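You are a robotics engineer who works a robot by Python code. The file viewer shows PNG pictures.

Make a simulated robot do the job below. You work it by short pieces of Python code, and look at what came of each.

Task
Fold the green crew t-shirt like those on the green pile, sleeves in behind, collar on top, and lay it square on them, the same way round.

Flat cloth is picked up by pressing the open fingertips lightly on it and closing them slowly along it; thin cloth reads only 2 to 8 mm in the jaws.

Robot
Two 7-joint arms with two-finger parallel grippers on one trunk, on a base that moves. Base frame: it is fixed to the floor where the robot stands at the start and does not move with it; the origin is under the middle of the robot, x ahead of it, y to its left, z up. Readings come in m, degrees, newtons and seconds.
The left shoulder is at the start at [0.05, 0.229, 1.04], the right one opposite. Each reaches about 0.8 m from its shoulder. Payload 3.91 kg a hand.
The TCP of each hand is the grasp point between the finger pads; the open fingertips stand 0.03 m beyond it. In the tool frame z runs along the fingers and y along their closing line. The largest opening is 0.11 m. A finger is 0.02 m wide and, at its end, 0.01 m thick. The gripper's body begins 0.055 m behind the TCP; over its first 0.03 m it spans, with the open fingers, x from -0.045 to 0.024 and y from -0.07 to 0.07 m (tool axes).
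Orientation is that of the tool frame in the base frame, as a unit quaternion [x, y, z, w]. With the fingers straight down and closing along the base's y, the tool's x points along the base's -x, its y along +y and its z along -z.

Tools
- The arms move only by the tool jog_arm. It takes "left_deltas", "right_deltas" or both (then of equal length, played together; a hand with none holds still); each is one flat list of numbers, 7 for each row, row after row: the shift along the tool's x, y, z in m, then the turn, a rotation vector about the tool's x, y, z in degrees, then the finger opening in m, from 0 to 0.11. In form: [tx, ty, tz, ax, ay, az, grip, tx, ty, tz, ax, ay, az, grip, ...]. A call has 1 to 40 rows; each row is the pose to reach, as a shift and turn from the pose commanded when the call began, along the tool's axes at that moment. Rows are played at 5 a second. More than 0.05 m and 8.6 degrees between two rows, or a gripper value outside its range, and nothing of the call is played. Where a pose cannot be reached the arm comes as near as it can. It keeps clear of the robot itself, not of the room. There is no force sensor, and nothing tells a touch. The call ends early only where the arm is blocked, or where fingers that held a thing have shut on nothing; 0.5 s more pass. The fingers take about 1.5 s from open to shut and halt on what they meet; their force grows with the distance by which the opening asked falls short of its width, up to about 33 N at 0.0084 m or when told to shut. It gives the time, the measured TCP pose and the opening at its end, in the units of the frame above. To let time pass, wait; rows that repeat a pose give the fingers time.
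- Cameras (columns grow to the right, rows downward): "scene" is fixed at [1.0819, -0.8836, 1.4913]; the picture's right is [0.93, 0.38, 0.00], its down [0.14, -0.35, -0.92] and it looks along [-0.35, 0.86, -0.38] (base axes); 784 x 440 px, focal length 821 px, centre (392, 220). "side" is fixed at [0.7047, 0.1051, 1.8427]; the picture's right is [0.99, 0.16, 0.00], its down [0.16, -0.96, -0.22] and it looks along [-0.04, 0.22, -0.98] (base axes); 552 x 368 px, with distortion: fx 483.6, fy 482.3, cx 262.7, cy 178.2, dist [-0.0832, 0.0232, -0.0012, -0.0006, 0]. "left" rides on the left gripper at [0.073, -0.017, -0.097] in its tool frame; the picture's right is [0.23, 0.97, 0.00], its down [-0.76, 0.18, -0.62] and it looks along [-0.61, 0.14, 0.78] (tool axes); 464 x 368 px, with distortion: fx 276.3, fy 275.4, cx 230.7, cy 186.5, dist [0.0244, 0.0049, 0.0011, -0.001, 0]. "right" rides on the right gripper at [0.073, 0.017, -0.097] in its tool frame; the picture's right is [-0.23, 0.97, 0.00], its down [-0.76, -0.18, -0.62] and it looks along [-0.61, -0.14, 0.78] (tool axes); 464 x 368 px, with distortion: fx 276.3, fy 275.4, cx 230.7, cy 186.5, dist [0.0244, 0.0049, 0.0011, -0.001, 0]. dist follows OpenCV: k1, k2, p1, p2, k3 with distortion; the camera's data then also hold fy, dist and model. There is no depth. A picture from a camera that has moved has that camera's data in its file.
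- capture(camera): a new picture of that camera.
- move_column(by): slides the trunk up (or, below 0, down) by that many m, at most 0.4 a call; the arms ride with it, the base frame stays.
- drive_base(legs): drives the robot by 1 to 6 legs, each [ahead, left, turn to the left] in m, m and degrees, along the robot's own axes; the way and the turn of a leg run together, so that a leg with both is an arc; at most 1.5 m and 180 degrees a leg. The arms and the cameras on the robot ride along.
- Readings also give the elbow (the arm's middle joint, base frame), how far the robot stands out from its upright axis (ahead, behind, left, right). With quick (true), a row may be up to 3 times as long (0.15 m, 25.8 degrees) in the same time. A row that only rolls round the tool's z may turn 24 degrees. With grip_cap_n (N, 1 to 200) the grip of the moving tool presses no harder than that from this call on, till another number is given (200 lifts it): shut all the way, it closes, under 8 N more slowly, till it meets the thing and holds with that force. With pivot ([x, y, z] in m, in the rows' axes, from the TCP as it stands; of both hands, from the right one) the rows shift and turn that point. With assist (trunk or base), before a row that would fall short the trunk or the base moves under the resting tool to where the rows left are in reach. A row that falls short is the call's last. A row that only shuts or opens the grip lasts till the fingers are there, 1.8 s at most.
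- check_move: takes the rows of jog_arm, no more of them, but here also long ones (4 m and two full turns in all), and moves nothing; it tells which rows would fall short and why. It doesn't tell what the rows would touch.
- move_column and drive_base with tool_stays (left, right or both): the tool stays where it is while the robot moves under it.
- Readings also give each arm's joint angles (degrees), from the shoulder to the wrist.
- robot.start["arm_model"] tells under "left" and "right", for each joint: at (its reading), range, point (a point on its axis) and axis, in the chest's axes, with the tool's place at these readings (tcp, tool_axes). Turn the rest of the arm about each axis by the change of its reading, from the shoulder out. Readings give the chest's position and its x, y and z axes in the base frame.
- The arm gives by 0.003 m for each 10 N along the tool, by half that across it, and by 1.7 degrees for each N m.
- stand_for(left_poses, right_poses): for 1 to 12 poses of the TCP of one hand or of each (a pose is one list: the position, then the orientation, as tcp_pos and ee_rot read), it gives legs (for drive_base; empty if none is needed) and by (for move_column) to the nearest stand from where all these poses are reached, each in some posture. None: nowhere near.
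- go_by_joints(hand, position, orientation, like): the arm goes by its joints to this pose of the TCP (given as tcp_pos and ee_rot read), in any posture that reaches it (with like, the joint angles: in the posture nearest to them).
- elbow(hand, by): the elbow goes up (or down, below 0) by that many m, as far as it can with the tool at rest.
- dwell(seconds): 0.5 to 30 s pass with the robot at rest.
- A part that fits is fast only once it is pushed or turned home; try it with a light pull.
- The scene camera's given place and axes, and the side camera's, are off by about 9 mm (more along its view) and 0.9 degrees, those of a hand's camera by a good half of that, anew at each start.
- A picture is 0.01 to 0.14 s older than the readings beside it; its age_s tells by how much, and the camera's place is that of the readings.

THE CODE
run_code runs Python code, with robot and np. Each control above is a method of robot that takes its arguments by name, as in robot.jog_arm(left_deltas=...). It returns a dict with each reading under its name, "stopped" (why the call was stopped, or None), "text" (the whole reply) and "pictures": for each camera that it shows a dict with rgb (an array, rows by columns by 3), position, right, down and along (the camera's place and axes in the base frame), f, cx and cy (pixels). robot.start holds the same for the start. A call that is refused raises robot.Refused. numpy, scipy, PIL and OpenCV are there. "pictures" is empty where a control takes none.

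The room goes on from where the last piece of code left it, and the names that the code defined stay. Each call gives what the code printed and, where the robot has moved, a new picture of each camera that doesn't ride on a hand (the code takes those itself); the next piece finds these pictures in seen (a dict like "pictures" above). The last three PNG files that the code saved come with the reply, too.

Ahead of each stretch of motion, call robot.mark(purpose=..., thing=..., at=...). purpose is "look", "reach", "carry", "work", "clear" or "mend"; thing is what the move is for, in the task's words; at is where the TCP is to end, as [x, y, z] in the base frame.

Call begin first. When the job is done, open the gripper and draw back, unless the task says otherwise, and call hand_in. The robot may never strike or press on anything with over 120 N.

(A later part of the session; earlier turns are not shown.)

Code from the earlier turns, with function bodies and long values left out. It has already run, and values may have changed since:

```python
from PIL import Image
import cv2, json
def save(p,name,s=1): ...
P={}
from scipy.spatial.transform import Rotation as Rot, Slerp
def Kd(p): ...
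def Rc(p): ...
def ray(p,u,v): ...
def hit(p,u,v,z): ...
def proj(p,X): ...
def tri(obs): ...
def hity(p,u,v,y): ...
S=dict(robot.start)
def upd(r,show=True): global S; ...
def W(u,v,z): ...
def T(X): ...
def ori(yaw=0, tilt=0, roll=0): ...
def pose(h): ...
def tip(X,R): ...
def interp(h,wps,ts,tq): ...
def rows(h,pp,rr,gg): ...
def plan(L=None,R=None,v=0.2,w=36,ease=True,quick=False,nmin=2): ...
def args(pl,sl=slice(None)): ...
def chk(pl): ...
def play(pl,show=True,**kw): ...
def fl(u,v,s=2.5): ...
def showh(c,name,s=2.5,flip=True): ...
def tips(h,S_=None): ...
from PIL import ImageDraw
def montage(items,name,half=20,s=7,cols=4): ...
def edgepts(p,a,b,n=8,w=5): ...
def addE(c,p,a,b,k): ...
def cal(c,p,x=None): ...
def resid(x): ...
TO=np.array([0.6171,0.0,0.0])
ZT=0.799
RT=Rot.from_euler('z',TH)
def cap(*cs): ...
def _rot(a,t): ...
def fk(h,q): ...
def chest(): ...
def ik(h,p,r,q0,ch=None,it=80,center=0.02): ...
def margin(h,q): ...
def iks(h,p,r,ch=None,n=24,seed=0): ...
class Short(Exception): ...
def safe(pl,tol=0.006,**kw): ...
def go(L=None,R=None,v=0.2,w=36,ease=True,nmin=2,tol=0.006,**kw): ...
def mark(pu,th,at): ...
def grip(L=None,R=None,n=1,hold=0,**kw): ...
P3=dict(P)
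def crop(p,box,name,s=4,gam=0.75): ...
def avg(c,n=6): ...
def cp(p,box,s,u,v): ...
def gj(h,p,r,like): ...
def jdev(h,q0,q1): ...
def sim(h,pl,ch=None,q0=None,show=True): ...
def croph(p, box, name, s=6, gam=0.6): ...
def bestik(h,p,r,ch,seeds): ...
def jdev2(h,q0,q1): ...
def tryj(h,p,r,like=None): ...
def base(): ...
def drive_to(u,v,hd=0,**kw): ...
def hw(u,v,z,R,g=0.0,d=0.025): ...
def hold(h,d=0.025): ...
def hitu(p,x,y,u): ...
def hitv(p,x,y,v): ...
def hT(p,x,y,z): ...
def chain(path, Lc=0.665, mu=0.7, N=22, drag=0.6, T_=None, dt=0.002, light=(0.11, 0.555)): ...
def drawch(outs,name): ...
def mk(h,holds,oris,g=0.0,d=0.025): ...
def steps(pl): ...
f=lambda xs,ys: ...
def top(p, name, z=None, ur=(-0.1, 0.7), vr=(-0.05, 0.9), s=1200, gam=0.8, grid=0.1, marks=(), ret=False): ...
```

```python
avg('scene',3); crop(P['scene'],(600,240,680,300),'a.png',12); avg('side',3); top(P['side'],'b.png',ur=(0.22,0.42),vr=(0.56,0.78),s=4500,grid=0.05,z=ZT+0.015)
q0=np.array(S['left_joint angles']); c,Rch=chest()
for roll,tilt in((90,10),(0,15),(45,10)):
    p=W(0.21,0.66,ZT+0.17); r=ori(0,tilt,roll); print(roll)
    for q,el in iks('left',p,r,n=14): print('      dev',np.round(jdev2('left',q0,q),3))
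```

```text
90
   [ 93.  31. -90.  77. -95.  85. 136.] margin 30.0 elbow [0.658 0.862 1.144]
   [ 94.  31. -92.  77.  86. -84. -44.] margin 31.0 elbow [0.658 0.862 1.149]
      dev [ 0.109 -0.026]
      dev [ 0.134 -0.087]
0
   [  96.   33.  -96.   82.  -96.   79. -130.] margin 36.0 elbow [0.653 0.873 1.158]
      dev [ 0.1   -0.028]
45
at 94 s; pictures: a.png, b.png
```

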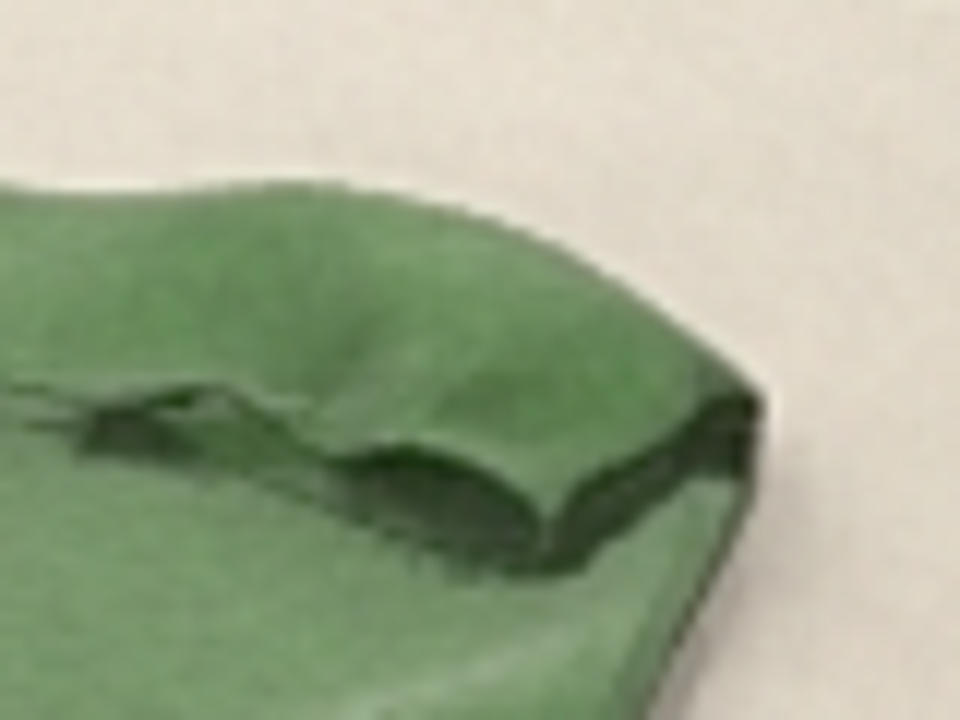

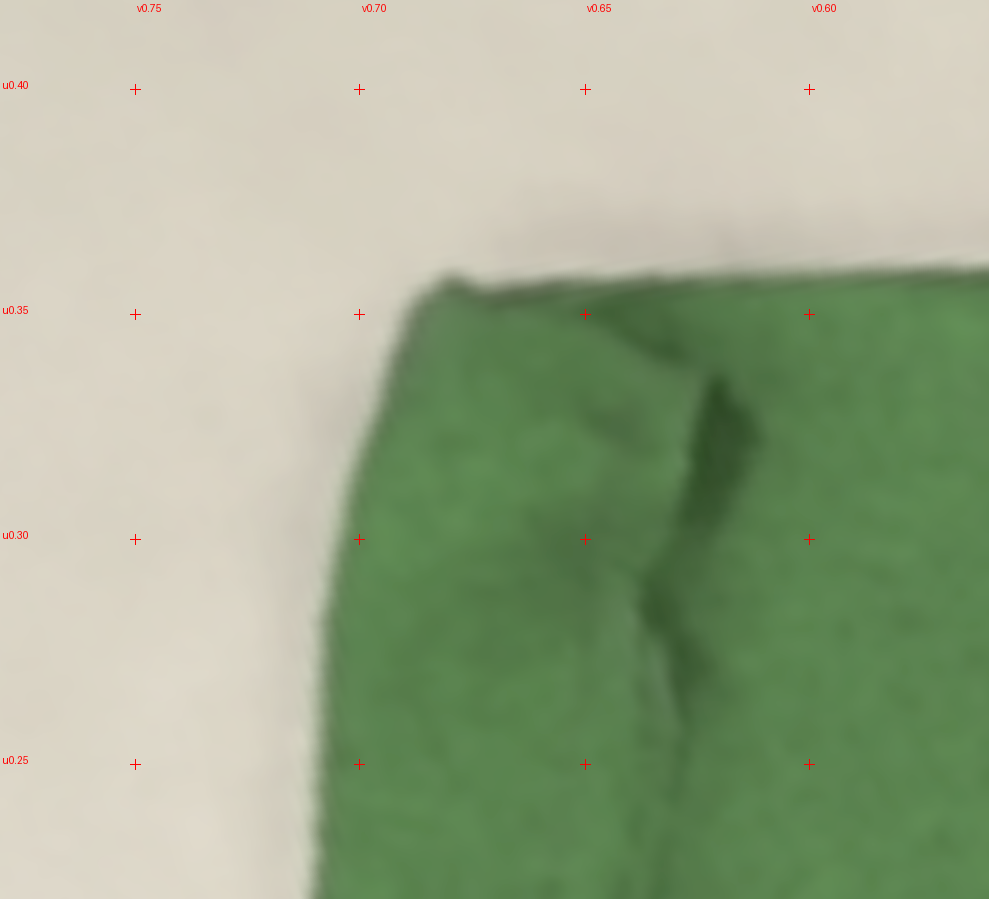

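```python
res=[]
for u in(0.1,0.2):
  for v in(0.68,0.76,0.84):
    for hz in(0.18,0.26,0.32):
      for tilt in(10,30):
        p=W(u,v,ZT+hz); r=ori(0,tilt,90)
        for s in([110,50,-110,95,80,-75,-40],[135,60,-125,100,90,-60,-60]):
            q,e,a,el=ik('left',p,r,s,center=0.004,it=35)
            if e<0.002: res.append((jdev2('left',q0,q),u,v,hz,tilt,q,p,r))
res.sort(key=lambda b:b[0][0]-3*b[0][1])
for b in res[:10]: print(np.round(b[0],3),b[1:5],b[5].round(0))
mark('reach','green crew t-shirt (far hem corner)',W(0.33,0.64,ZT+0.04))
for b in res[:12]:
    if b[0][1]>-0.045 and tryj('left',b[6],b[7],b[5]): break
```

```text
[0.056 0.   ] (0.1, 0.68, 0.32, 30) [ 133.   48. -112.  115.   93.  -76.  -25.]
[0.056 0.   ] (0.1, 0.68, 0.32, 30) [122.  50. -97. 115.  88. -84. -25.]
[0.057 0.   ] (0.1, 0.76, 0.26, 30) [ 116.   65. -101.  120.   81.  -78.  -34.]
[0.065 0.   ] (0.1, 0.76, 0.32, 30) [ 134.   61. -113.  115.   92.  -78.  -38.]
[ 0.057 -0.003] (0.1, 0.76, 0.26, 30) [ 129.   63. -116.  120.   84.  -72.  -33.]
[0.066 0.   ] (0.1, 0.76, 0.32, 30) [122.  62. -98. 115.  88. -84. -38.]
[ 0.049 -0.007] (0.1, 0.68, 0.26, 30) [ 115.   51. -101.  120.   80.  -79.  -20.]
[ 0.051 -0.007] (0.1, 0.68, 0.26, 30) [ 128.   49. -115.  120.   85.  -71.  -19.]
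[0.079 0.   ] (0.1, 0.84, 0.26, 30) [ 116.   76. -101.  115.   83.  -77.  -49.]
[0.08 0.  ] (0.1, 0.84, 0.26, 30) [ 129.   75. -117.  115.   85.  -73.  -49.]
t 98.9 stopped None base [0.301, 0.524, -5.5] chest [0.2981, 0.5243, 1.1293] out [0.52, 0.3, 0.51, 0.55]
  left [0.7849, 0.6662, 1.1193] [0.715, 0.65, 0.172, 0.191] open 0.0497 q [129.7, 48.2, -107.2, 114.6, 91.9, -78.4, -24.7] el [0.5649, 0.9478, 1.2661]
  right [0.6639, 0.27, 0.9815] [0.05, 0.975, 0.01, 0.217] open 0.0029 q [56.9, 58.3, -47.3, 137.2, -115.0, 100.1, -114.0] el [0.454, 0.0221, 1.045]
at 99 s; pictures: scene, side
```

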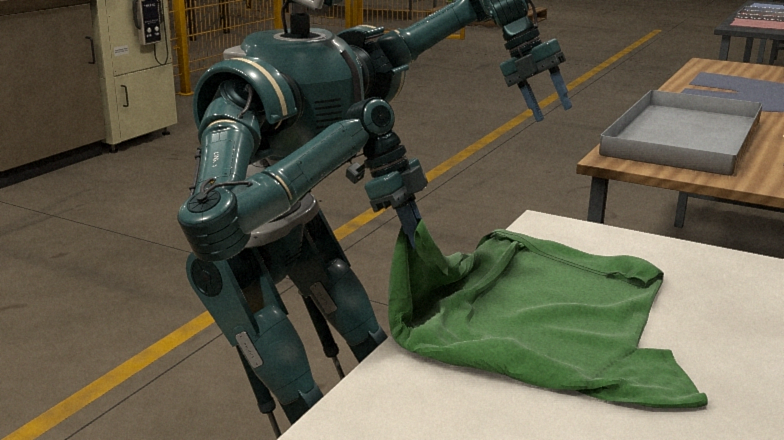

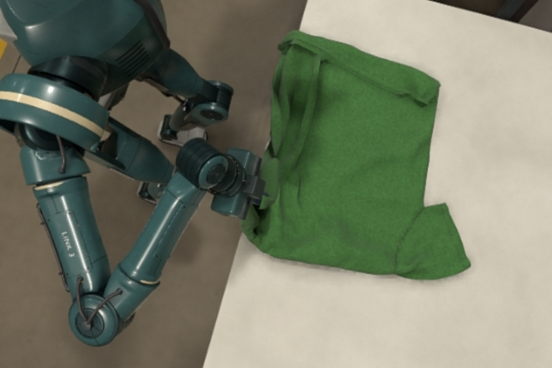

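```python
mark('reach','green crew t-shirt (far hem corner)',W(0.33,0.64,ZT+0.04))
upd(robot.drive_base(legs=[[0.10,0,0]]),False); print(base(),hold('right'))
go(L=[hw(0.327,0.642,ZT+0.075,ori(0,3,90),0.06,d=0.03)],R=[hw(0.085,0.275,ZT+0.17,ori(5,10,5))],tol=0.01)
cap('left','scene','side'); showh('left','l.png',2.5); crop(P['scene'],(590,200,700,310),'a.png',9)
```

```text
(array([-0.2694,  0.4904,  1.1292]), np.float64(0.11176520279620542)) [0.1303 0.2746 0.9589]
t 102.9 stopped None base [0.3983, 0.5108, -5.6] chest [0.3982, 0.5149, 1.1287] out [0.65, 0.3, 0.39, 0.55]
  left [1.005, 0.6062, 0.9037] [0.741, 0.671, 0.019, 0.018] open 0.0583 q [97.4, 20.3, -112.1, 62.6, 103.4, -74.0, -50.6] el [0.773, 0.7991, 1.16]
  right [0.7248, 0.2652, 0.9937] [0.05, 0.995, 0.003, 0.086] open 0.0029 q [69.8, 58.3, -55.3, 134.6, -94.9, 105.9, -108.9] el [0.5699, 0.0109, 1.0782]
  err left [-0.     -0.0001 -0.0003] 0.2 T [0.3254 0.6419 0.9037]
  err right [0.     0.     0.0001] 0.1 T [0.0807 0.2746 0.9937]
   ["left joints allow a turn about the tool's z of: [120.0, -230.0]", "right joints allow a turn about the tool's z of: [280.0, -60.0]"]
at 104 s; pictures: scene, side, l.png, a.png
```

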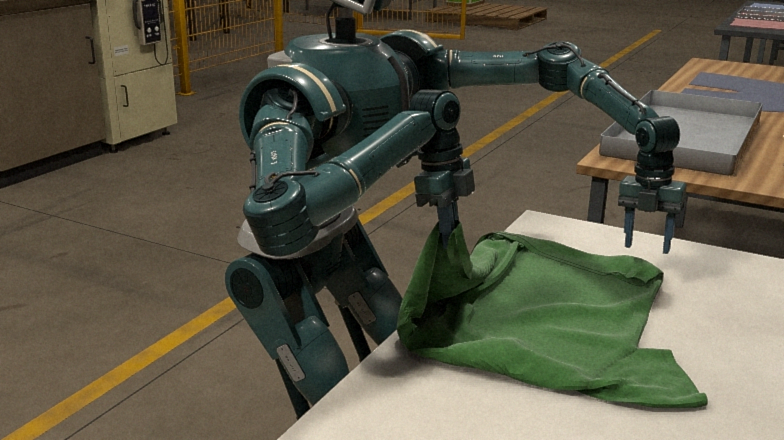

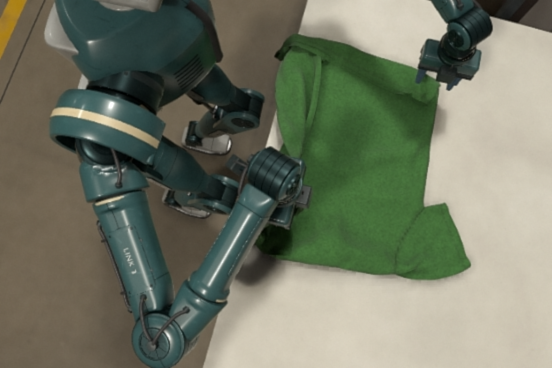

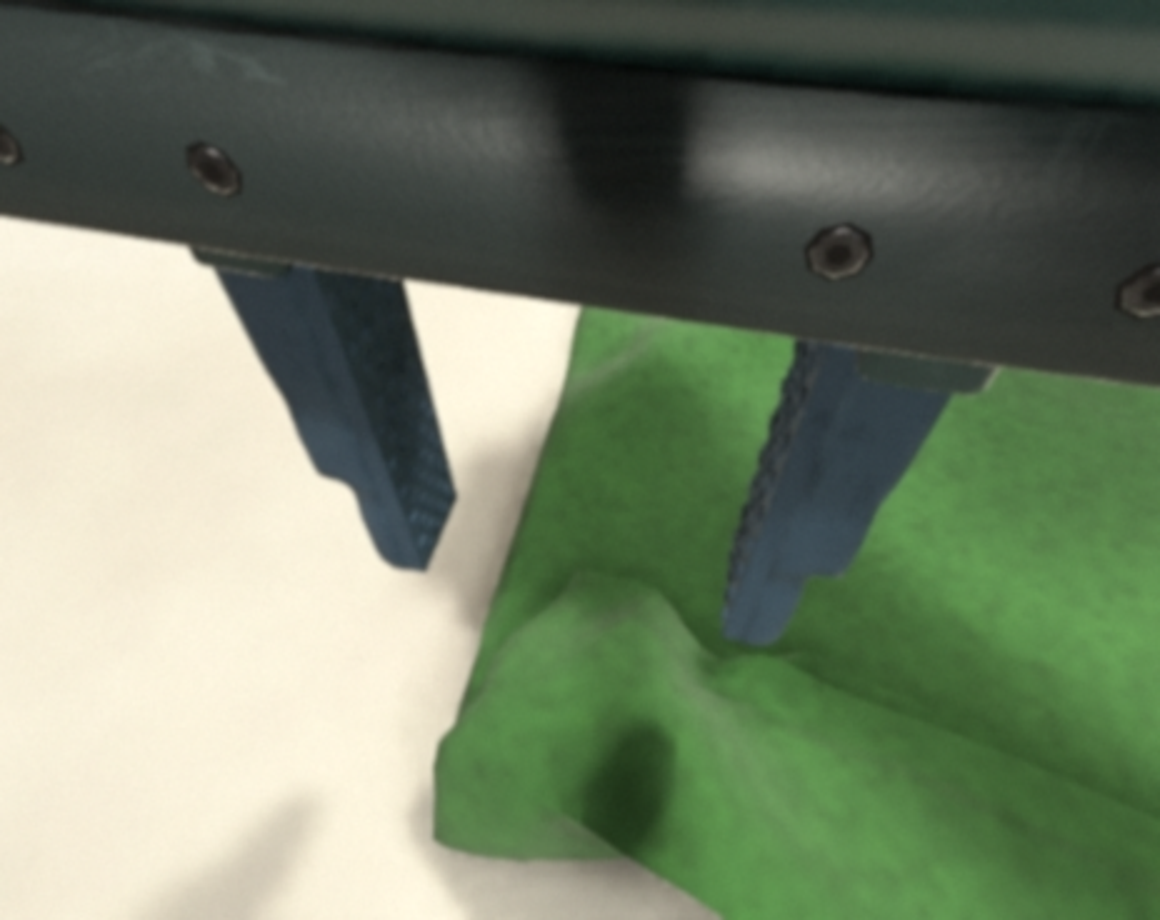

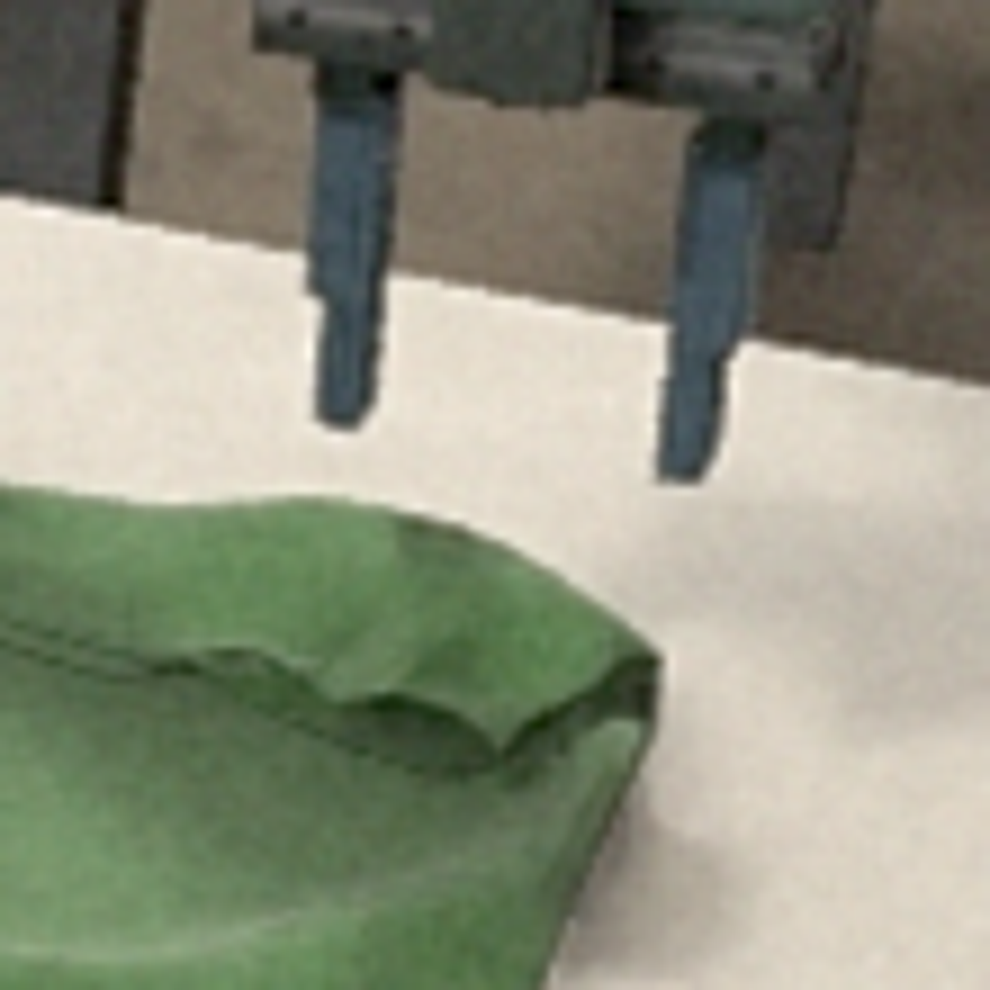

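```python
def triT(obs):
    X,e=tri(obs); X=T(X); X[2]-=ZT; return X.round(4),e
sc=lambda u,v:cp(P['scene'],(590,200),9,u,v)
print('corner',triT([(P['left'],*fl(575,575)),sc(500,755)]))
print('arch',triT([(P['left'],*fl(652,590)),sc(405,693)]))
print('dip',triT([(P['left'],*fl(715,660)),sc(335,700)]))
print('fold',triT([(P['left'],*fl(437,750)),sc(660,660)]))
for X in tips('left'): print(T(X),(proj(P['scene'],X)[0]-[590,200]+.5)*9)
for z in(0,0.005,0.01,0.015): print(z,hT(P['left'],*fl(500,590),ZT+z),hT(P['left'],*fl(560,410),ZT+z),'scene edge',hT(P['scene'],590+610/9-.5,200+830/9-.5,ZT+z),hT(P['scene'],590+550/9-.5,200+975/9-.5,ZT+z))
```

```text
corner (array([0.339 , 0.6145, 0.0172]), [array([-0.1, -0. ]), array([0., 0.])])
arch (array([0.3165, 0.6189, 0.0243]), [array([1.5, 0. ]), array([-0.6, -0.1])])
dip (array([0.2987, 0.6312, 0.0137]), [array([4.1, 0.2]), array([-1.5, -0.4])])
fold (array([0.3603, 0.6707, 0.0208]), [array([-0.5, -0. ]), array([ 0.2, -0. ])])
[0.2929 0.642  0.872 ] [341.3318 417.2614]
[0.3611 0.642  0.8755] [676.4867 468.741 ]
0 [0.3649 0.6153 0.799 ] [0.3653 0.5349 0.799 ] scene edge [0.3611 0.6268 0.799 ] [0.3637 0.5546 0.799 ]
0.005 [0.3633 0.6177 0.804 ] [0.3637 0.5394 0.804 ] scene edge [0.3625 0.6163 0.804 ] [0.365  0.5446 0.804 ]
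0.01 [0.3618 0.6202 0.809 ] [0.3622 0.5438 0.809 ] scene edge [0.3639 0.6057 0.809 ] [0.3664 0.5346 0.809 ]
0.015 [0.3602 0.6226 0.814 ] [0.3606 0.5483 0.814 ] scene edge [0.3653 0.5952 0.814 ] [0.3678 0.5246 0.814 ]
at 104 s; pictures: none, as the robot has not moved
```

```python
go(L=[hw(0.326,0.631,ZT+0.011,ori(0,0,90),0.055,d=0.03)],v=0.1)
cap('left'); showh('left','a.png',2)
grip(L=0.0,n=4)
cap('left','scene'); showh('left','l.png',2); crop(P['scene'],(590,200,700,310),'b.png',8)
```

```text
t 105.2 stopped None base [0.4023, 0.5154, -5.7] chest [0.3982, 0.5149, 1.1287] out [0.65, 0.3, 0.37, 0.55]
  left [1.0049, 0.5958, 0.8405] [0.741, 0.671, -0.002, 0.0] open 0.0551 q [89.2, 15.8, -111.2, 53.8, 102.6, -72.4, -53.9] el [0.7791, 0.774, 1.117]
  right [0.7249, 0.2653, 0.9937] [0.05, 0.995, 0.003, 0.086] open 0.0029 q [69.8, 58.3, -55.3, 134.6, -94.9, 106.0, -109.0] el [0.5699, 0.0109, 1.0782]
  err left [0.0004 0.0005 0.0005] 0.2 T [0.3264 0.6315 0.8405]
   ["left joints allow a turn about the tool's z of: [110.0, -230.0]"]
grip 0.0043 0.0029 None 112.5
at 113 s; pictures: scene, side, a.png, l.png, b.png
```

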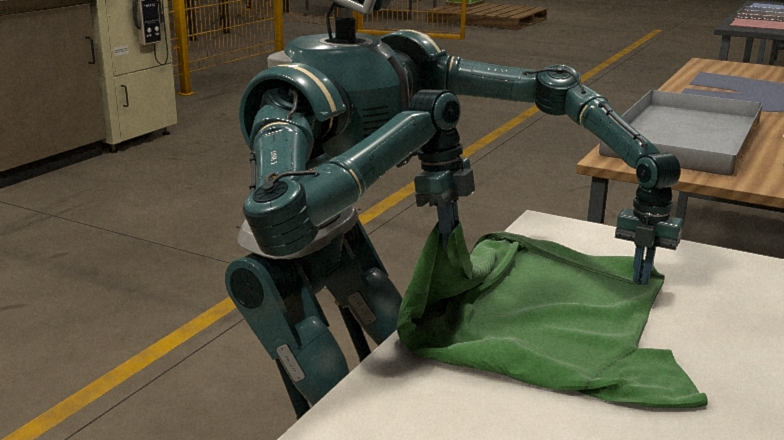

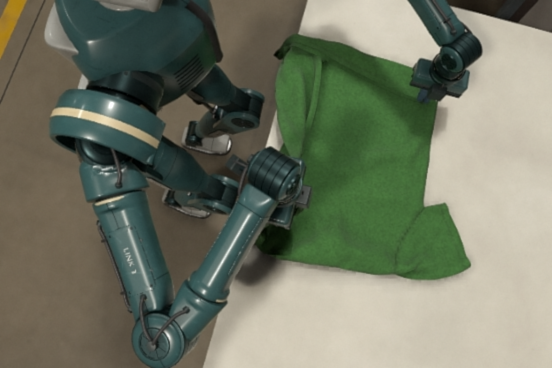

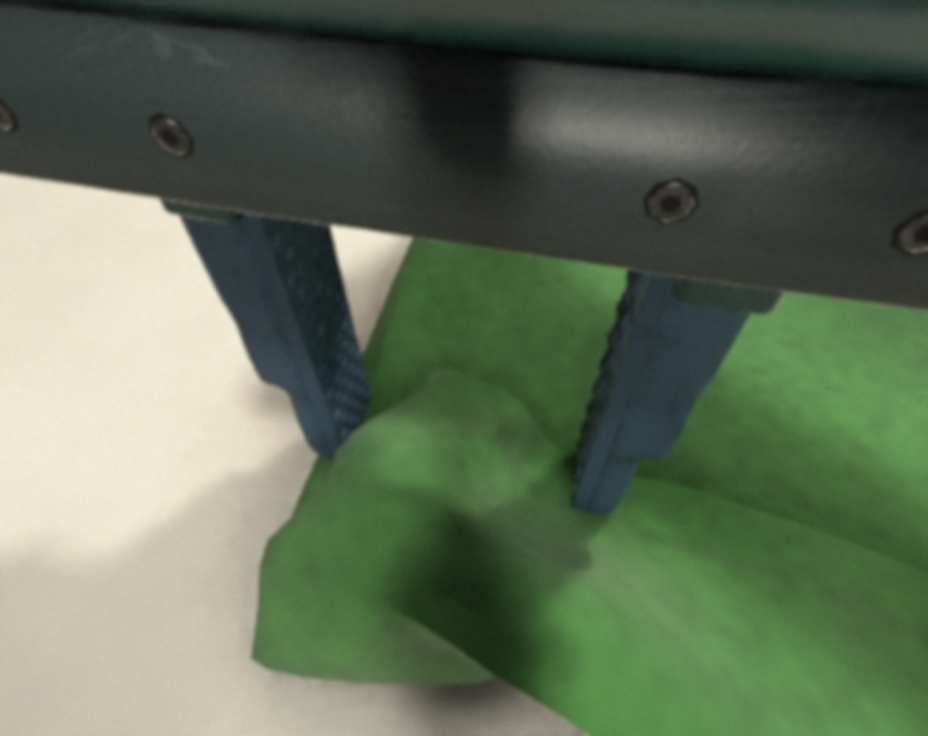

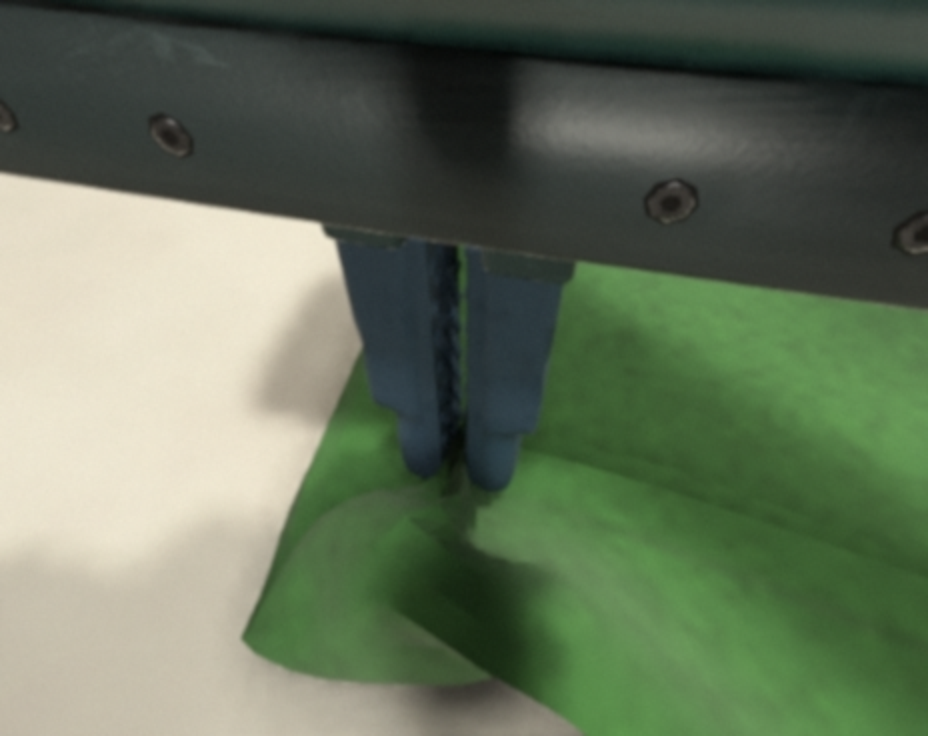

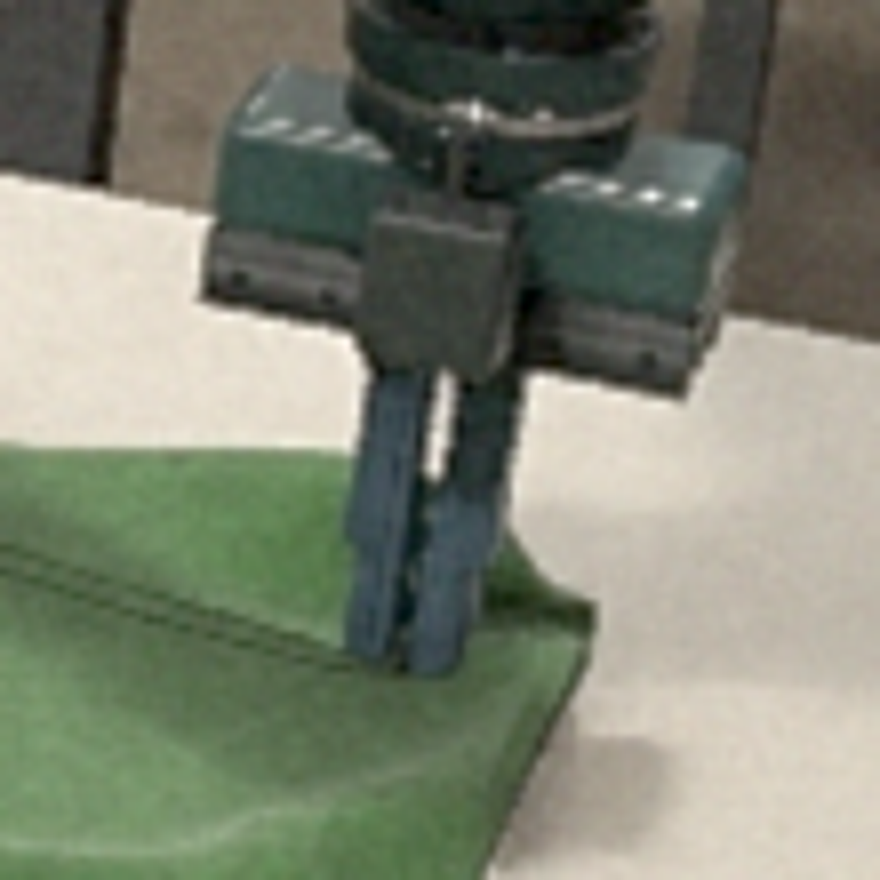

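```python
def rt(axis,deg,R): return Rot.from_rotvec(RT.apply(np.array(axis,float)/np.linalg.norm(axis))*np.radians(deg))*R
Rb=ori(0,0,90)
mark('work','green crew t-shirt (unroll the hem)',W(0.345,0.78,ZT+0.05))
go(L=[hw(0.33,0.655,ZT+0.05,rt([1,0,0],-12,Rb),d=0.03),hw(0.338,0.715,ZT+0.06,rt([1,0.1,0],-28,Rb),d=0.03),hw(0.345,0.765,ZT+0.035,rt([1,0.3,0],-42,Rb),d=0.03)],v=0.12,w=30,tol=0.01)
cap('left','scene','side'); top(P['side'],'a.png'); crop(P['scene'],(380,150,784,440),'b.png',3)
```

```text
t 114.7 stopped None base [0.4023, 0.5154, -5.7] chest [0.3982, 0.5147, 1.1296] out [0.66, 0.3, 0.49, 0.55]
  left [1.0338, 0.7472, 0.8563] [0.693, 0.625, -0.186, 0.307] open 0.0043 q [74.1, 43.1, -86.0, 49.0, 128.6, -65.6, -98.7] el [0.7199, 0.911, 1.0651]
  right [0.7249, 0.2651, 0.9936] [0.05, 0.995, 0.003, 0.086] open 0.0029 q [69.7, 58.4, -55.3, 134.6, -95.1, 105.8, -109.0] el [0.5691, 0.011, 1.079]
  err left [0.0009 0.0008 0.    ] 0.2 T [0.34   0.7851 0.8563]
   ["left joints allow a turn about the tool's z of: [70.0, -280.0]"]
at 115 s; pictures: scene, side, a.png, b.png
```

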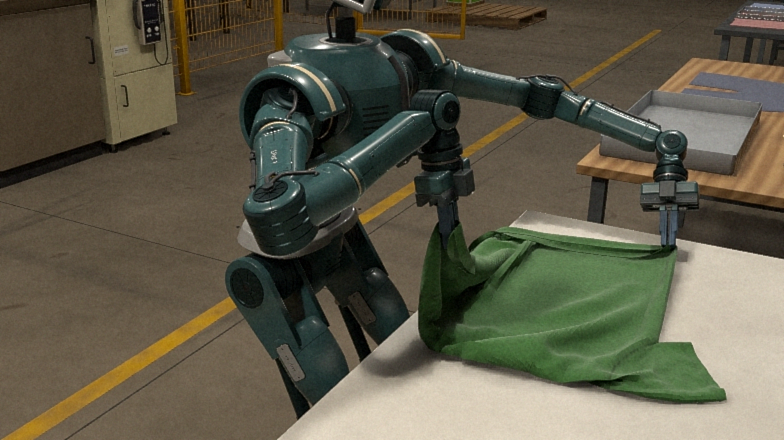

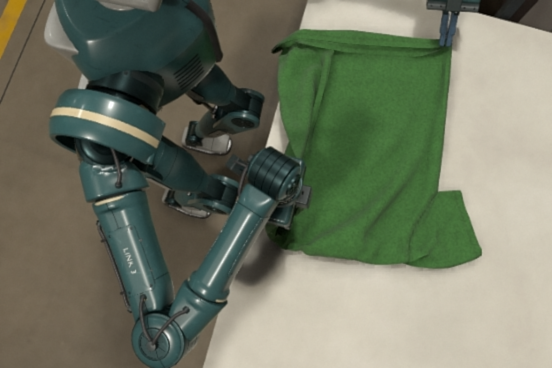

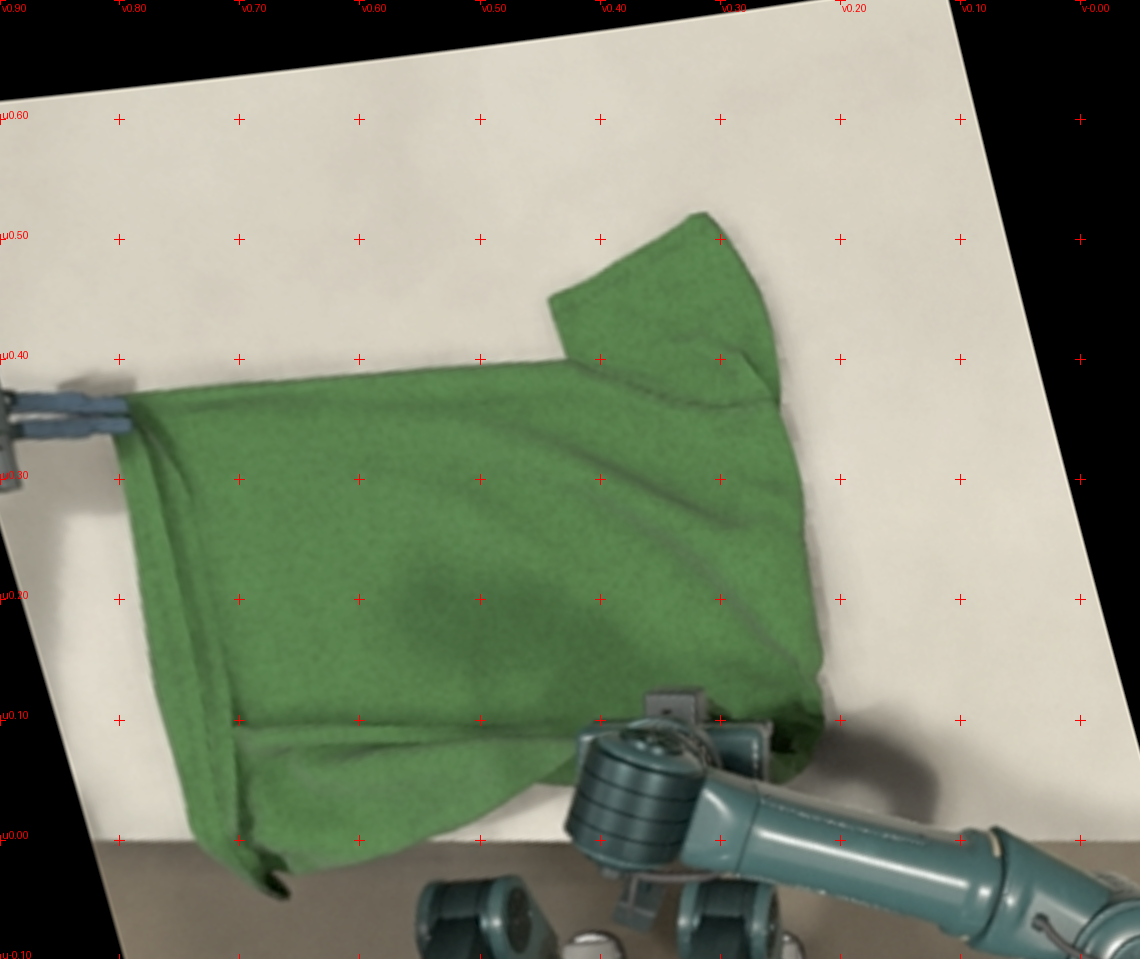

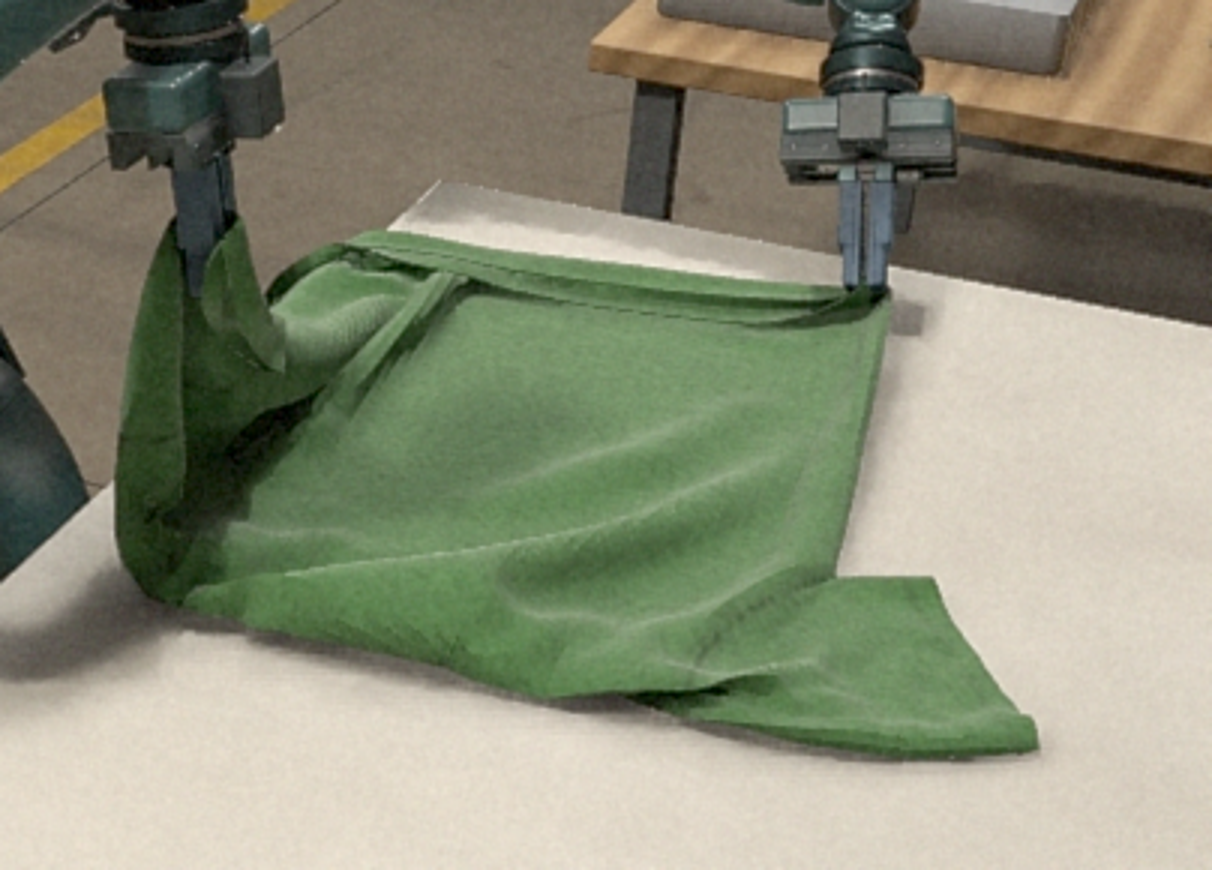

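```python
avg('side',3); top(P['side'],'a.png',ur=(-0.1,0.12),vr=(0.58,0.82),s=4200,grid=0.05,z=ZT)
mark('clear','green crew t-shirt (sleeve)',W(0.10,0.33,ZT+0.24))
go(R=[hw(0.11,0.29,ZT+0.11,ori(5,10,5))],v=0.12)
grip(R=0.05)
go(R=[hw(0.10,0.31,ZT+0.19,ori(10,10,15),0.05),hw(0.07,0.40,ZT+0.2,ori(15,8,40),0.05)])
mark('reach','green crew t-shirt (near hem corner)',W(-0.04,0.66,ZT+0.03))
drive_to(-0.36,0.73,0,tool_stays='left')
print(hold('left'),hold('right'))
cap('right','side','scene'); top(P['side'],'b.png'); showh('right','r.png',2.5)
```

```text
t 116.2 stopped None base [0.4023, 0.5154, -5.7] chest [0.3982, 0.5147, 1.129] out [0.66, 0.3, 0.49, 0.54]
  left [1.0339, 0.7469, 0.8566] [0.693, 0.625, -0.186, 0.307] open 0.0043 q [75.5, 43.2, -89.0, 49.2, 130.9, -64.8, -99.2] el [0.7209, 0.911, 1.0689]
  right [0.7512, 0.2779, 0.9338] [0.05, 0.995, 0.003, 0.085] open 0.0029 q [66.5, 55.7, -65.4, 130.1, -106.0, 98.0, -110.6] el [0.5779, 0.0199, 1.0609]
  err right [0.     0.0003 0.0002] 0.2 T [0.1057 0.2899 0.9338]
   ["right joints allow a turn about the tool's z of: [290.0, -60.0]"]
grip 0.0043 0.0497 None 117.5
t 119.4 stopped None base [0.4023, 0.5154, -5.7] chest [0.3983, 0.5149, 1.129] out [0.65, 0.3, 0.49, 0.46]
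  left [1.0337, 0.747, 0.8558] [0.693, 0.625, -0.186, 0.307] open 0.0043 q [75.3, 43.2, -88.7, 49.2, 130.7, -64.9, -99.2] el [0.7201, 0.912, 1.0691]
  right [0.7228, 0.3908, 1.0238] [0.264, 0.962, 0.026, 0.063] open 0.0497 q [93.7, 35.1, -75.8, 128.1, -85.2, 99.7, -61.8] el [0.672, 0.094, 1.151]
  err right [-0.0005  0.0003  0.    ] 0.4 T [0.0662 0.3994 1.0238]
   ["right joints allow a turn about the tool's z of: [230.0, -110.0]"]
t 123.8 stopped None base [0.3479, 0.691, -5.6] chest [0.3497, 0.6909, 1.129] out [0.72, 0.3, 0.34, 0.46]
  left [1.0323, 0.7463, 0.8559] [0.695, 0.624, -0.184, 0.307] open 0.0043 q [76.8, 14.8, -87.8, 27.2, 126.6, -61.8, -92.7] el [0.7239, 0.944, 1.06]
  right [0.6747, 0.5669, 1.0239] [0.263, 0.962, 0.027, 0.063] open 0.0497 q [93.6, 35.2, -75.7, 128.0, -85.3, 99.7, -62.1] el [0.623, 0.2701, 1.151]
base now (array([-0.335 ,  0.6608,  1.129 ]), np.float64(0.06558671837211079))
[0.3434 0.768  0.8373] [0.004  0.5706 0.9991]
at 124 s; pictures: scene, side, a.png, b.png, r.png
```

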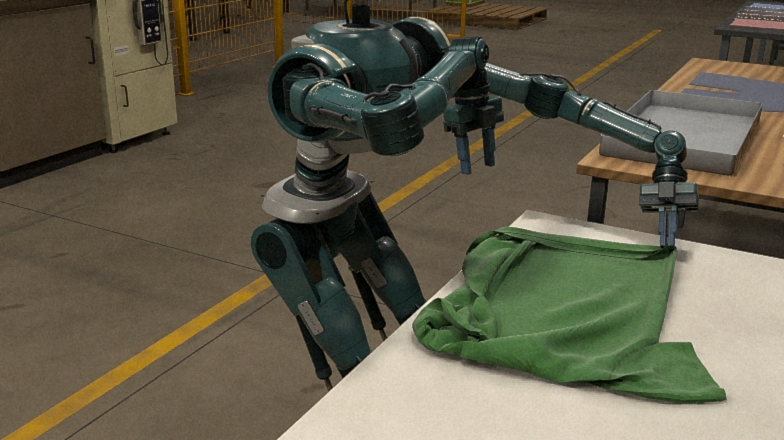

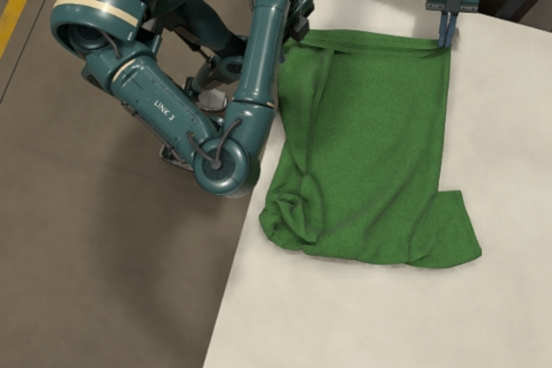

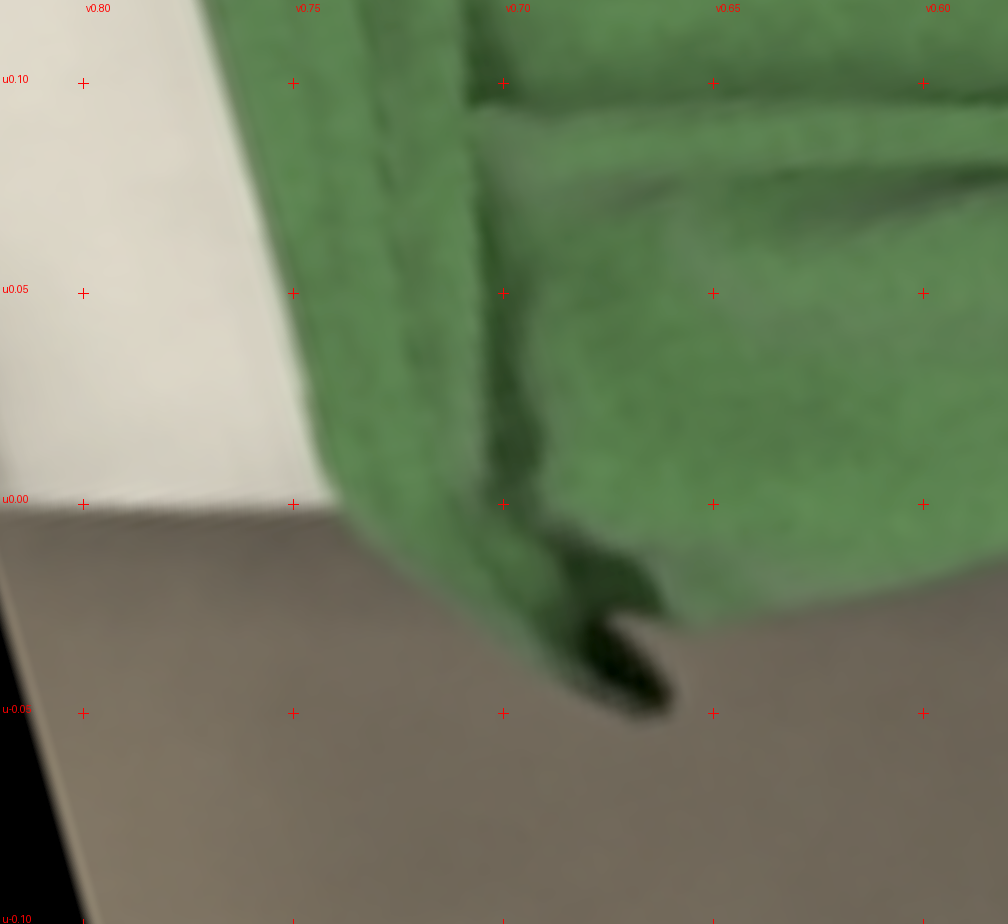

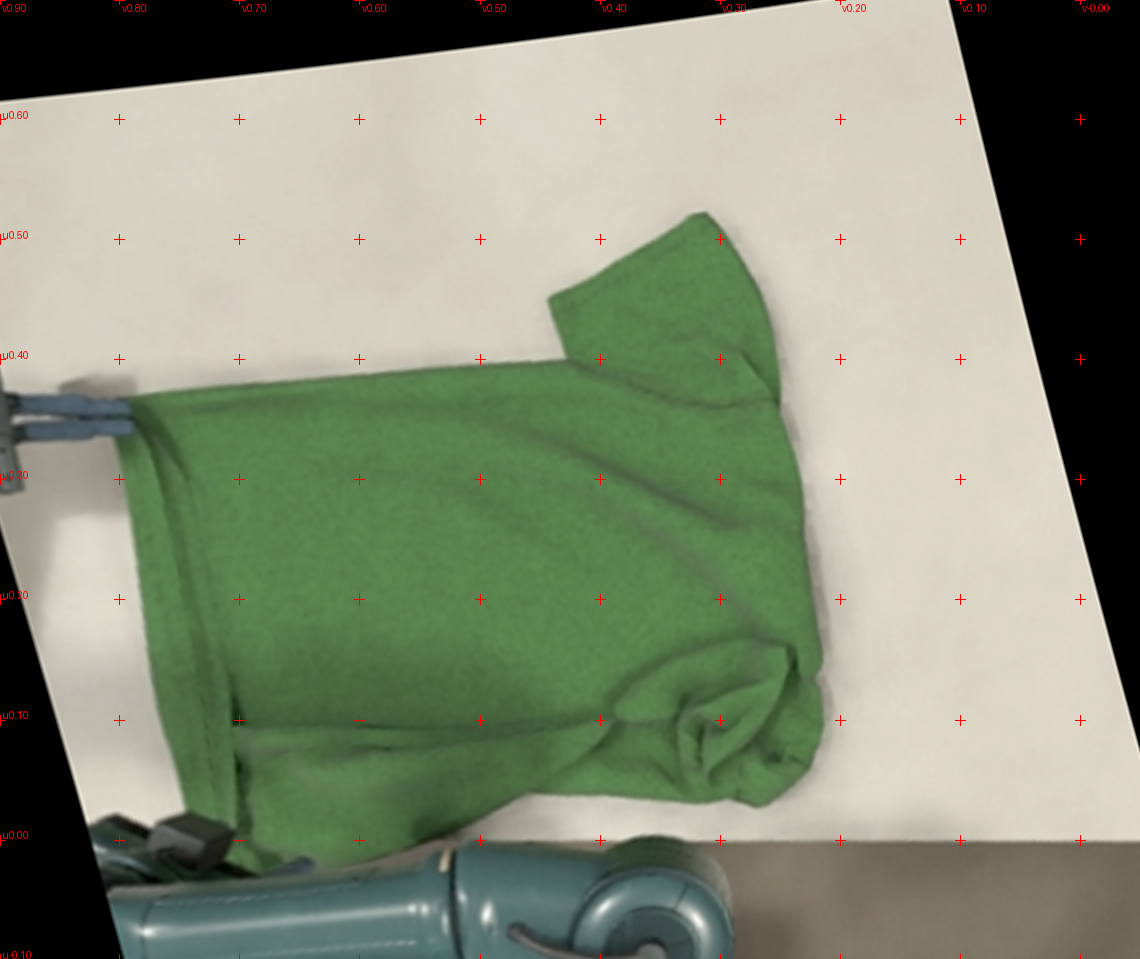

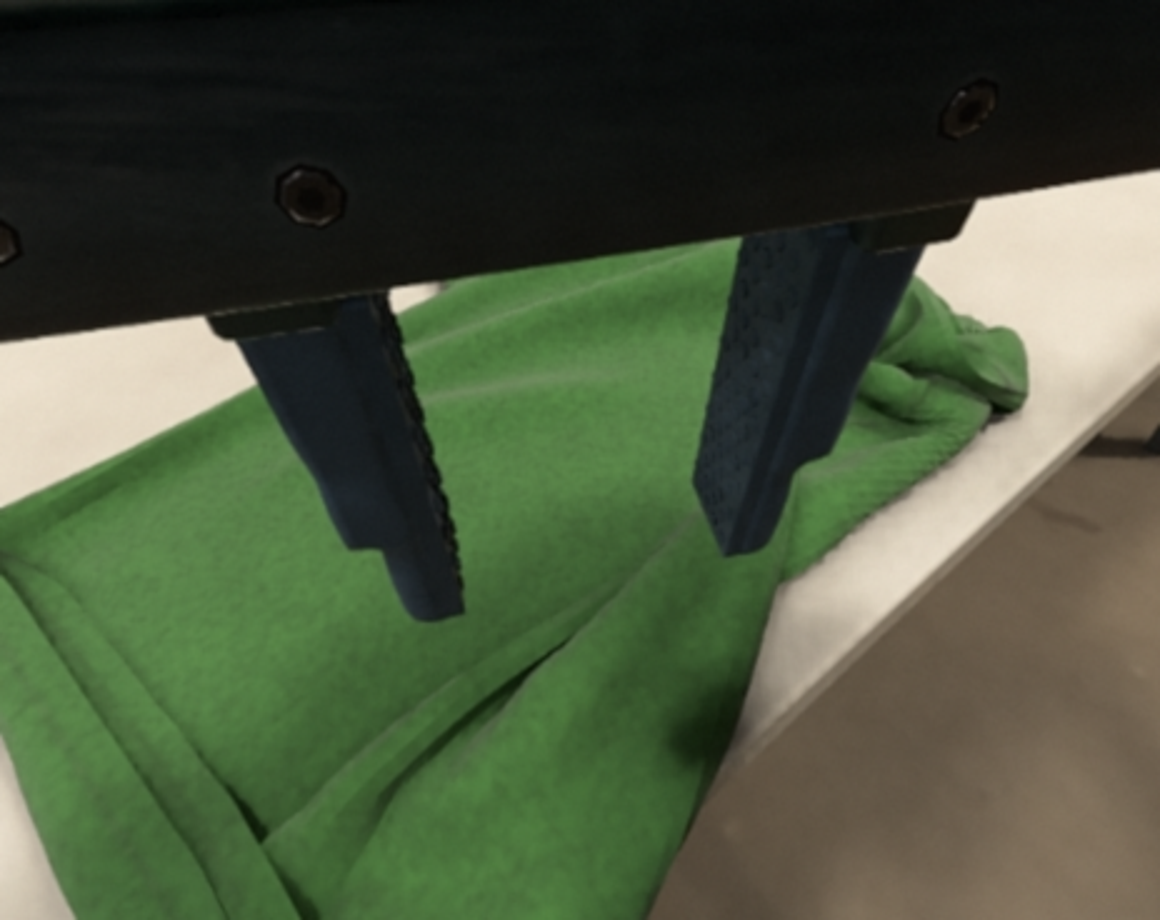

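```python
Pa=dict(P)
Rg=rt([1,0,0],12,ori(0,0,120))
go(R=[hw(-0.02,0.62,ZT+0.15,rt([1,0,0],8,ori(0,3,75)),0.05,d=0.03),hw(-0.04,0.66,ZT+0.07,Rg,0.05,d=0.03)],tol=0.01)
cap('right','side','scene'); showh('right','r.png',2.5); crop(P['scene'],(430,190,540,300),'a.png',8)
print((np.array([464,368])-proj(P['right'],[W(-0.048,0.66,ZT),W(-0.05,0.67,ZT-0.02),W(-0.045,0.65,ZT+0.02)])-.5)*2.5)
```

```text
t 126.8 stopped None base [0.3479, 0.6911, -5.6] chest [0.3498, 0.6912, 1.1286] out [0.72, 0.3, 0.35, 0.4]
  left [1.0323, 0.7465, 0.8558] [0.694, 0.625, -0.184, 0.307] open 0.0043 q [76.9, 15.0, -87.8, 27.6, 126.5, -61.6, -92.4] el [0.7239, 0.945, 1.0599]
  right [0.6429, 0.6541, 0.8983] [0.885, 0.453, 0.058, -0.087] open 0.0497 q [76.1, 25.5, -86.7, 126.9, -104.0, 83.6, 40.7] el [0.644, 0.3159, 1.0611]
  err right [ 0.0003 -0.0004 -0.    ] 0.2 T [-0.0396  0.6534  0.8983]
   ["right joints allow a turn about the tool's z of: [140.0, -210.0]"]
[[576.7105 623.3781]
 [594.5894 660.7505]
 [553.3268 582.4138]]
at 127 s; pictures: scene, side, r.png, a.png
```

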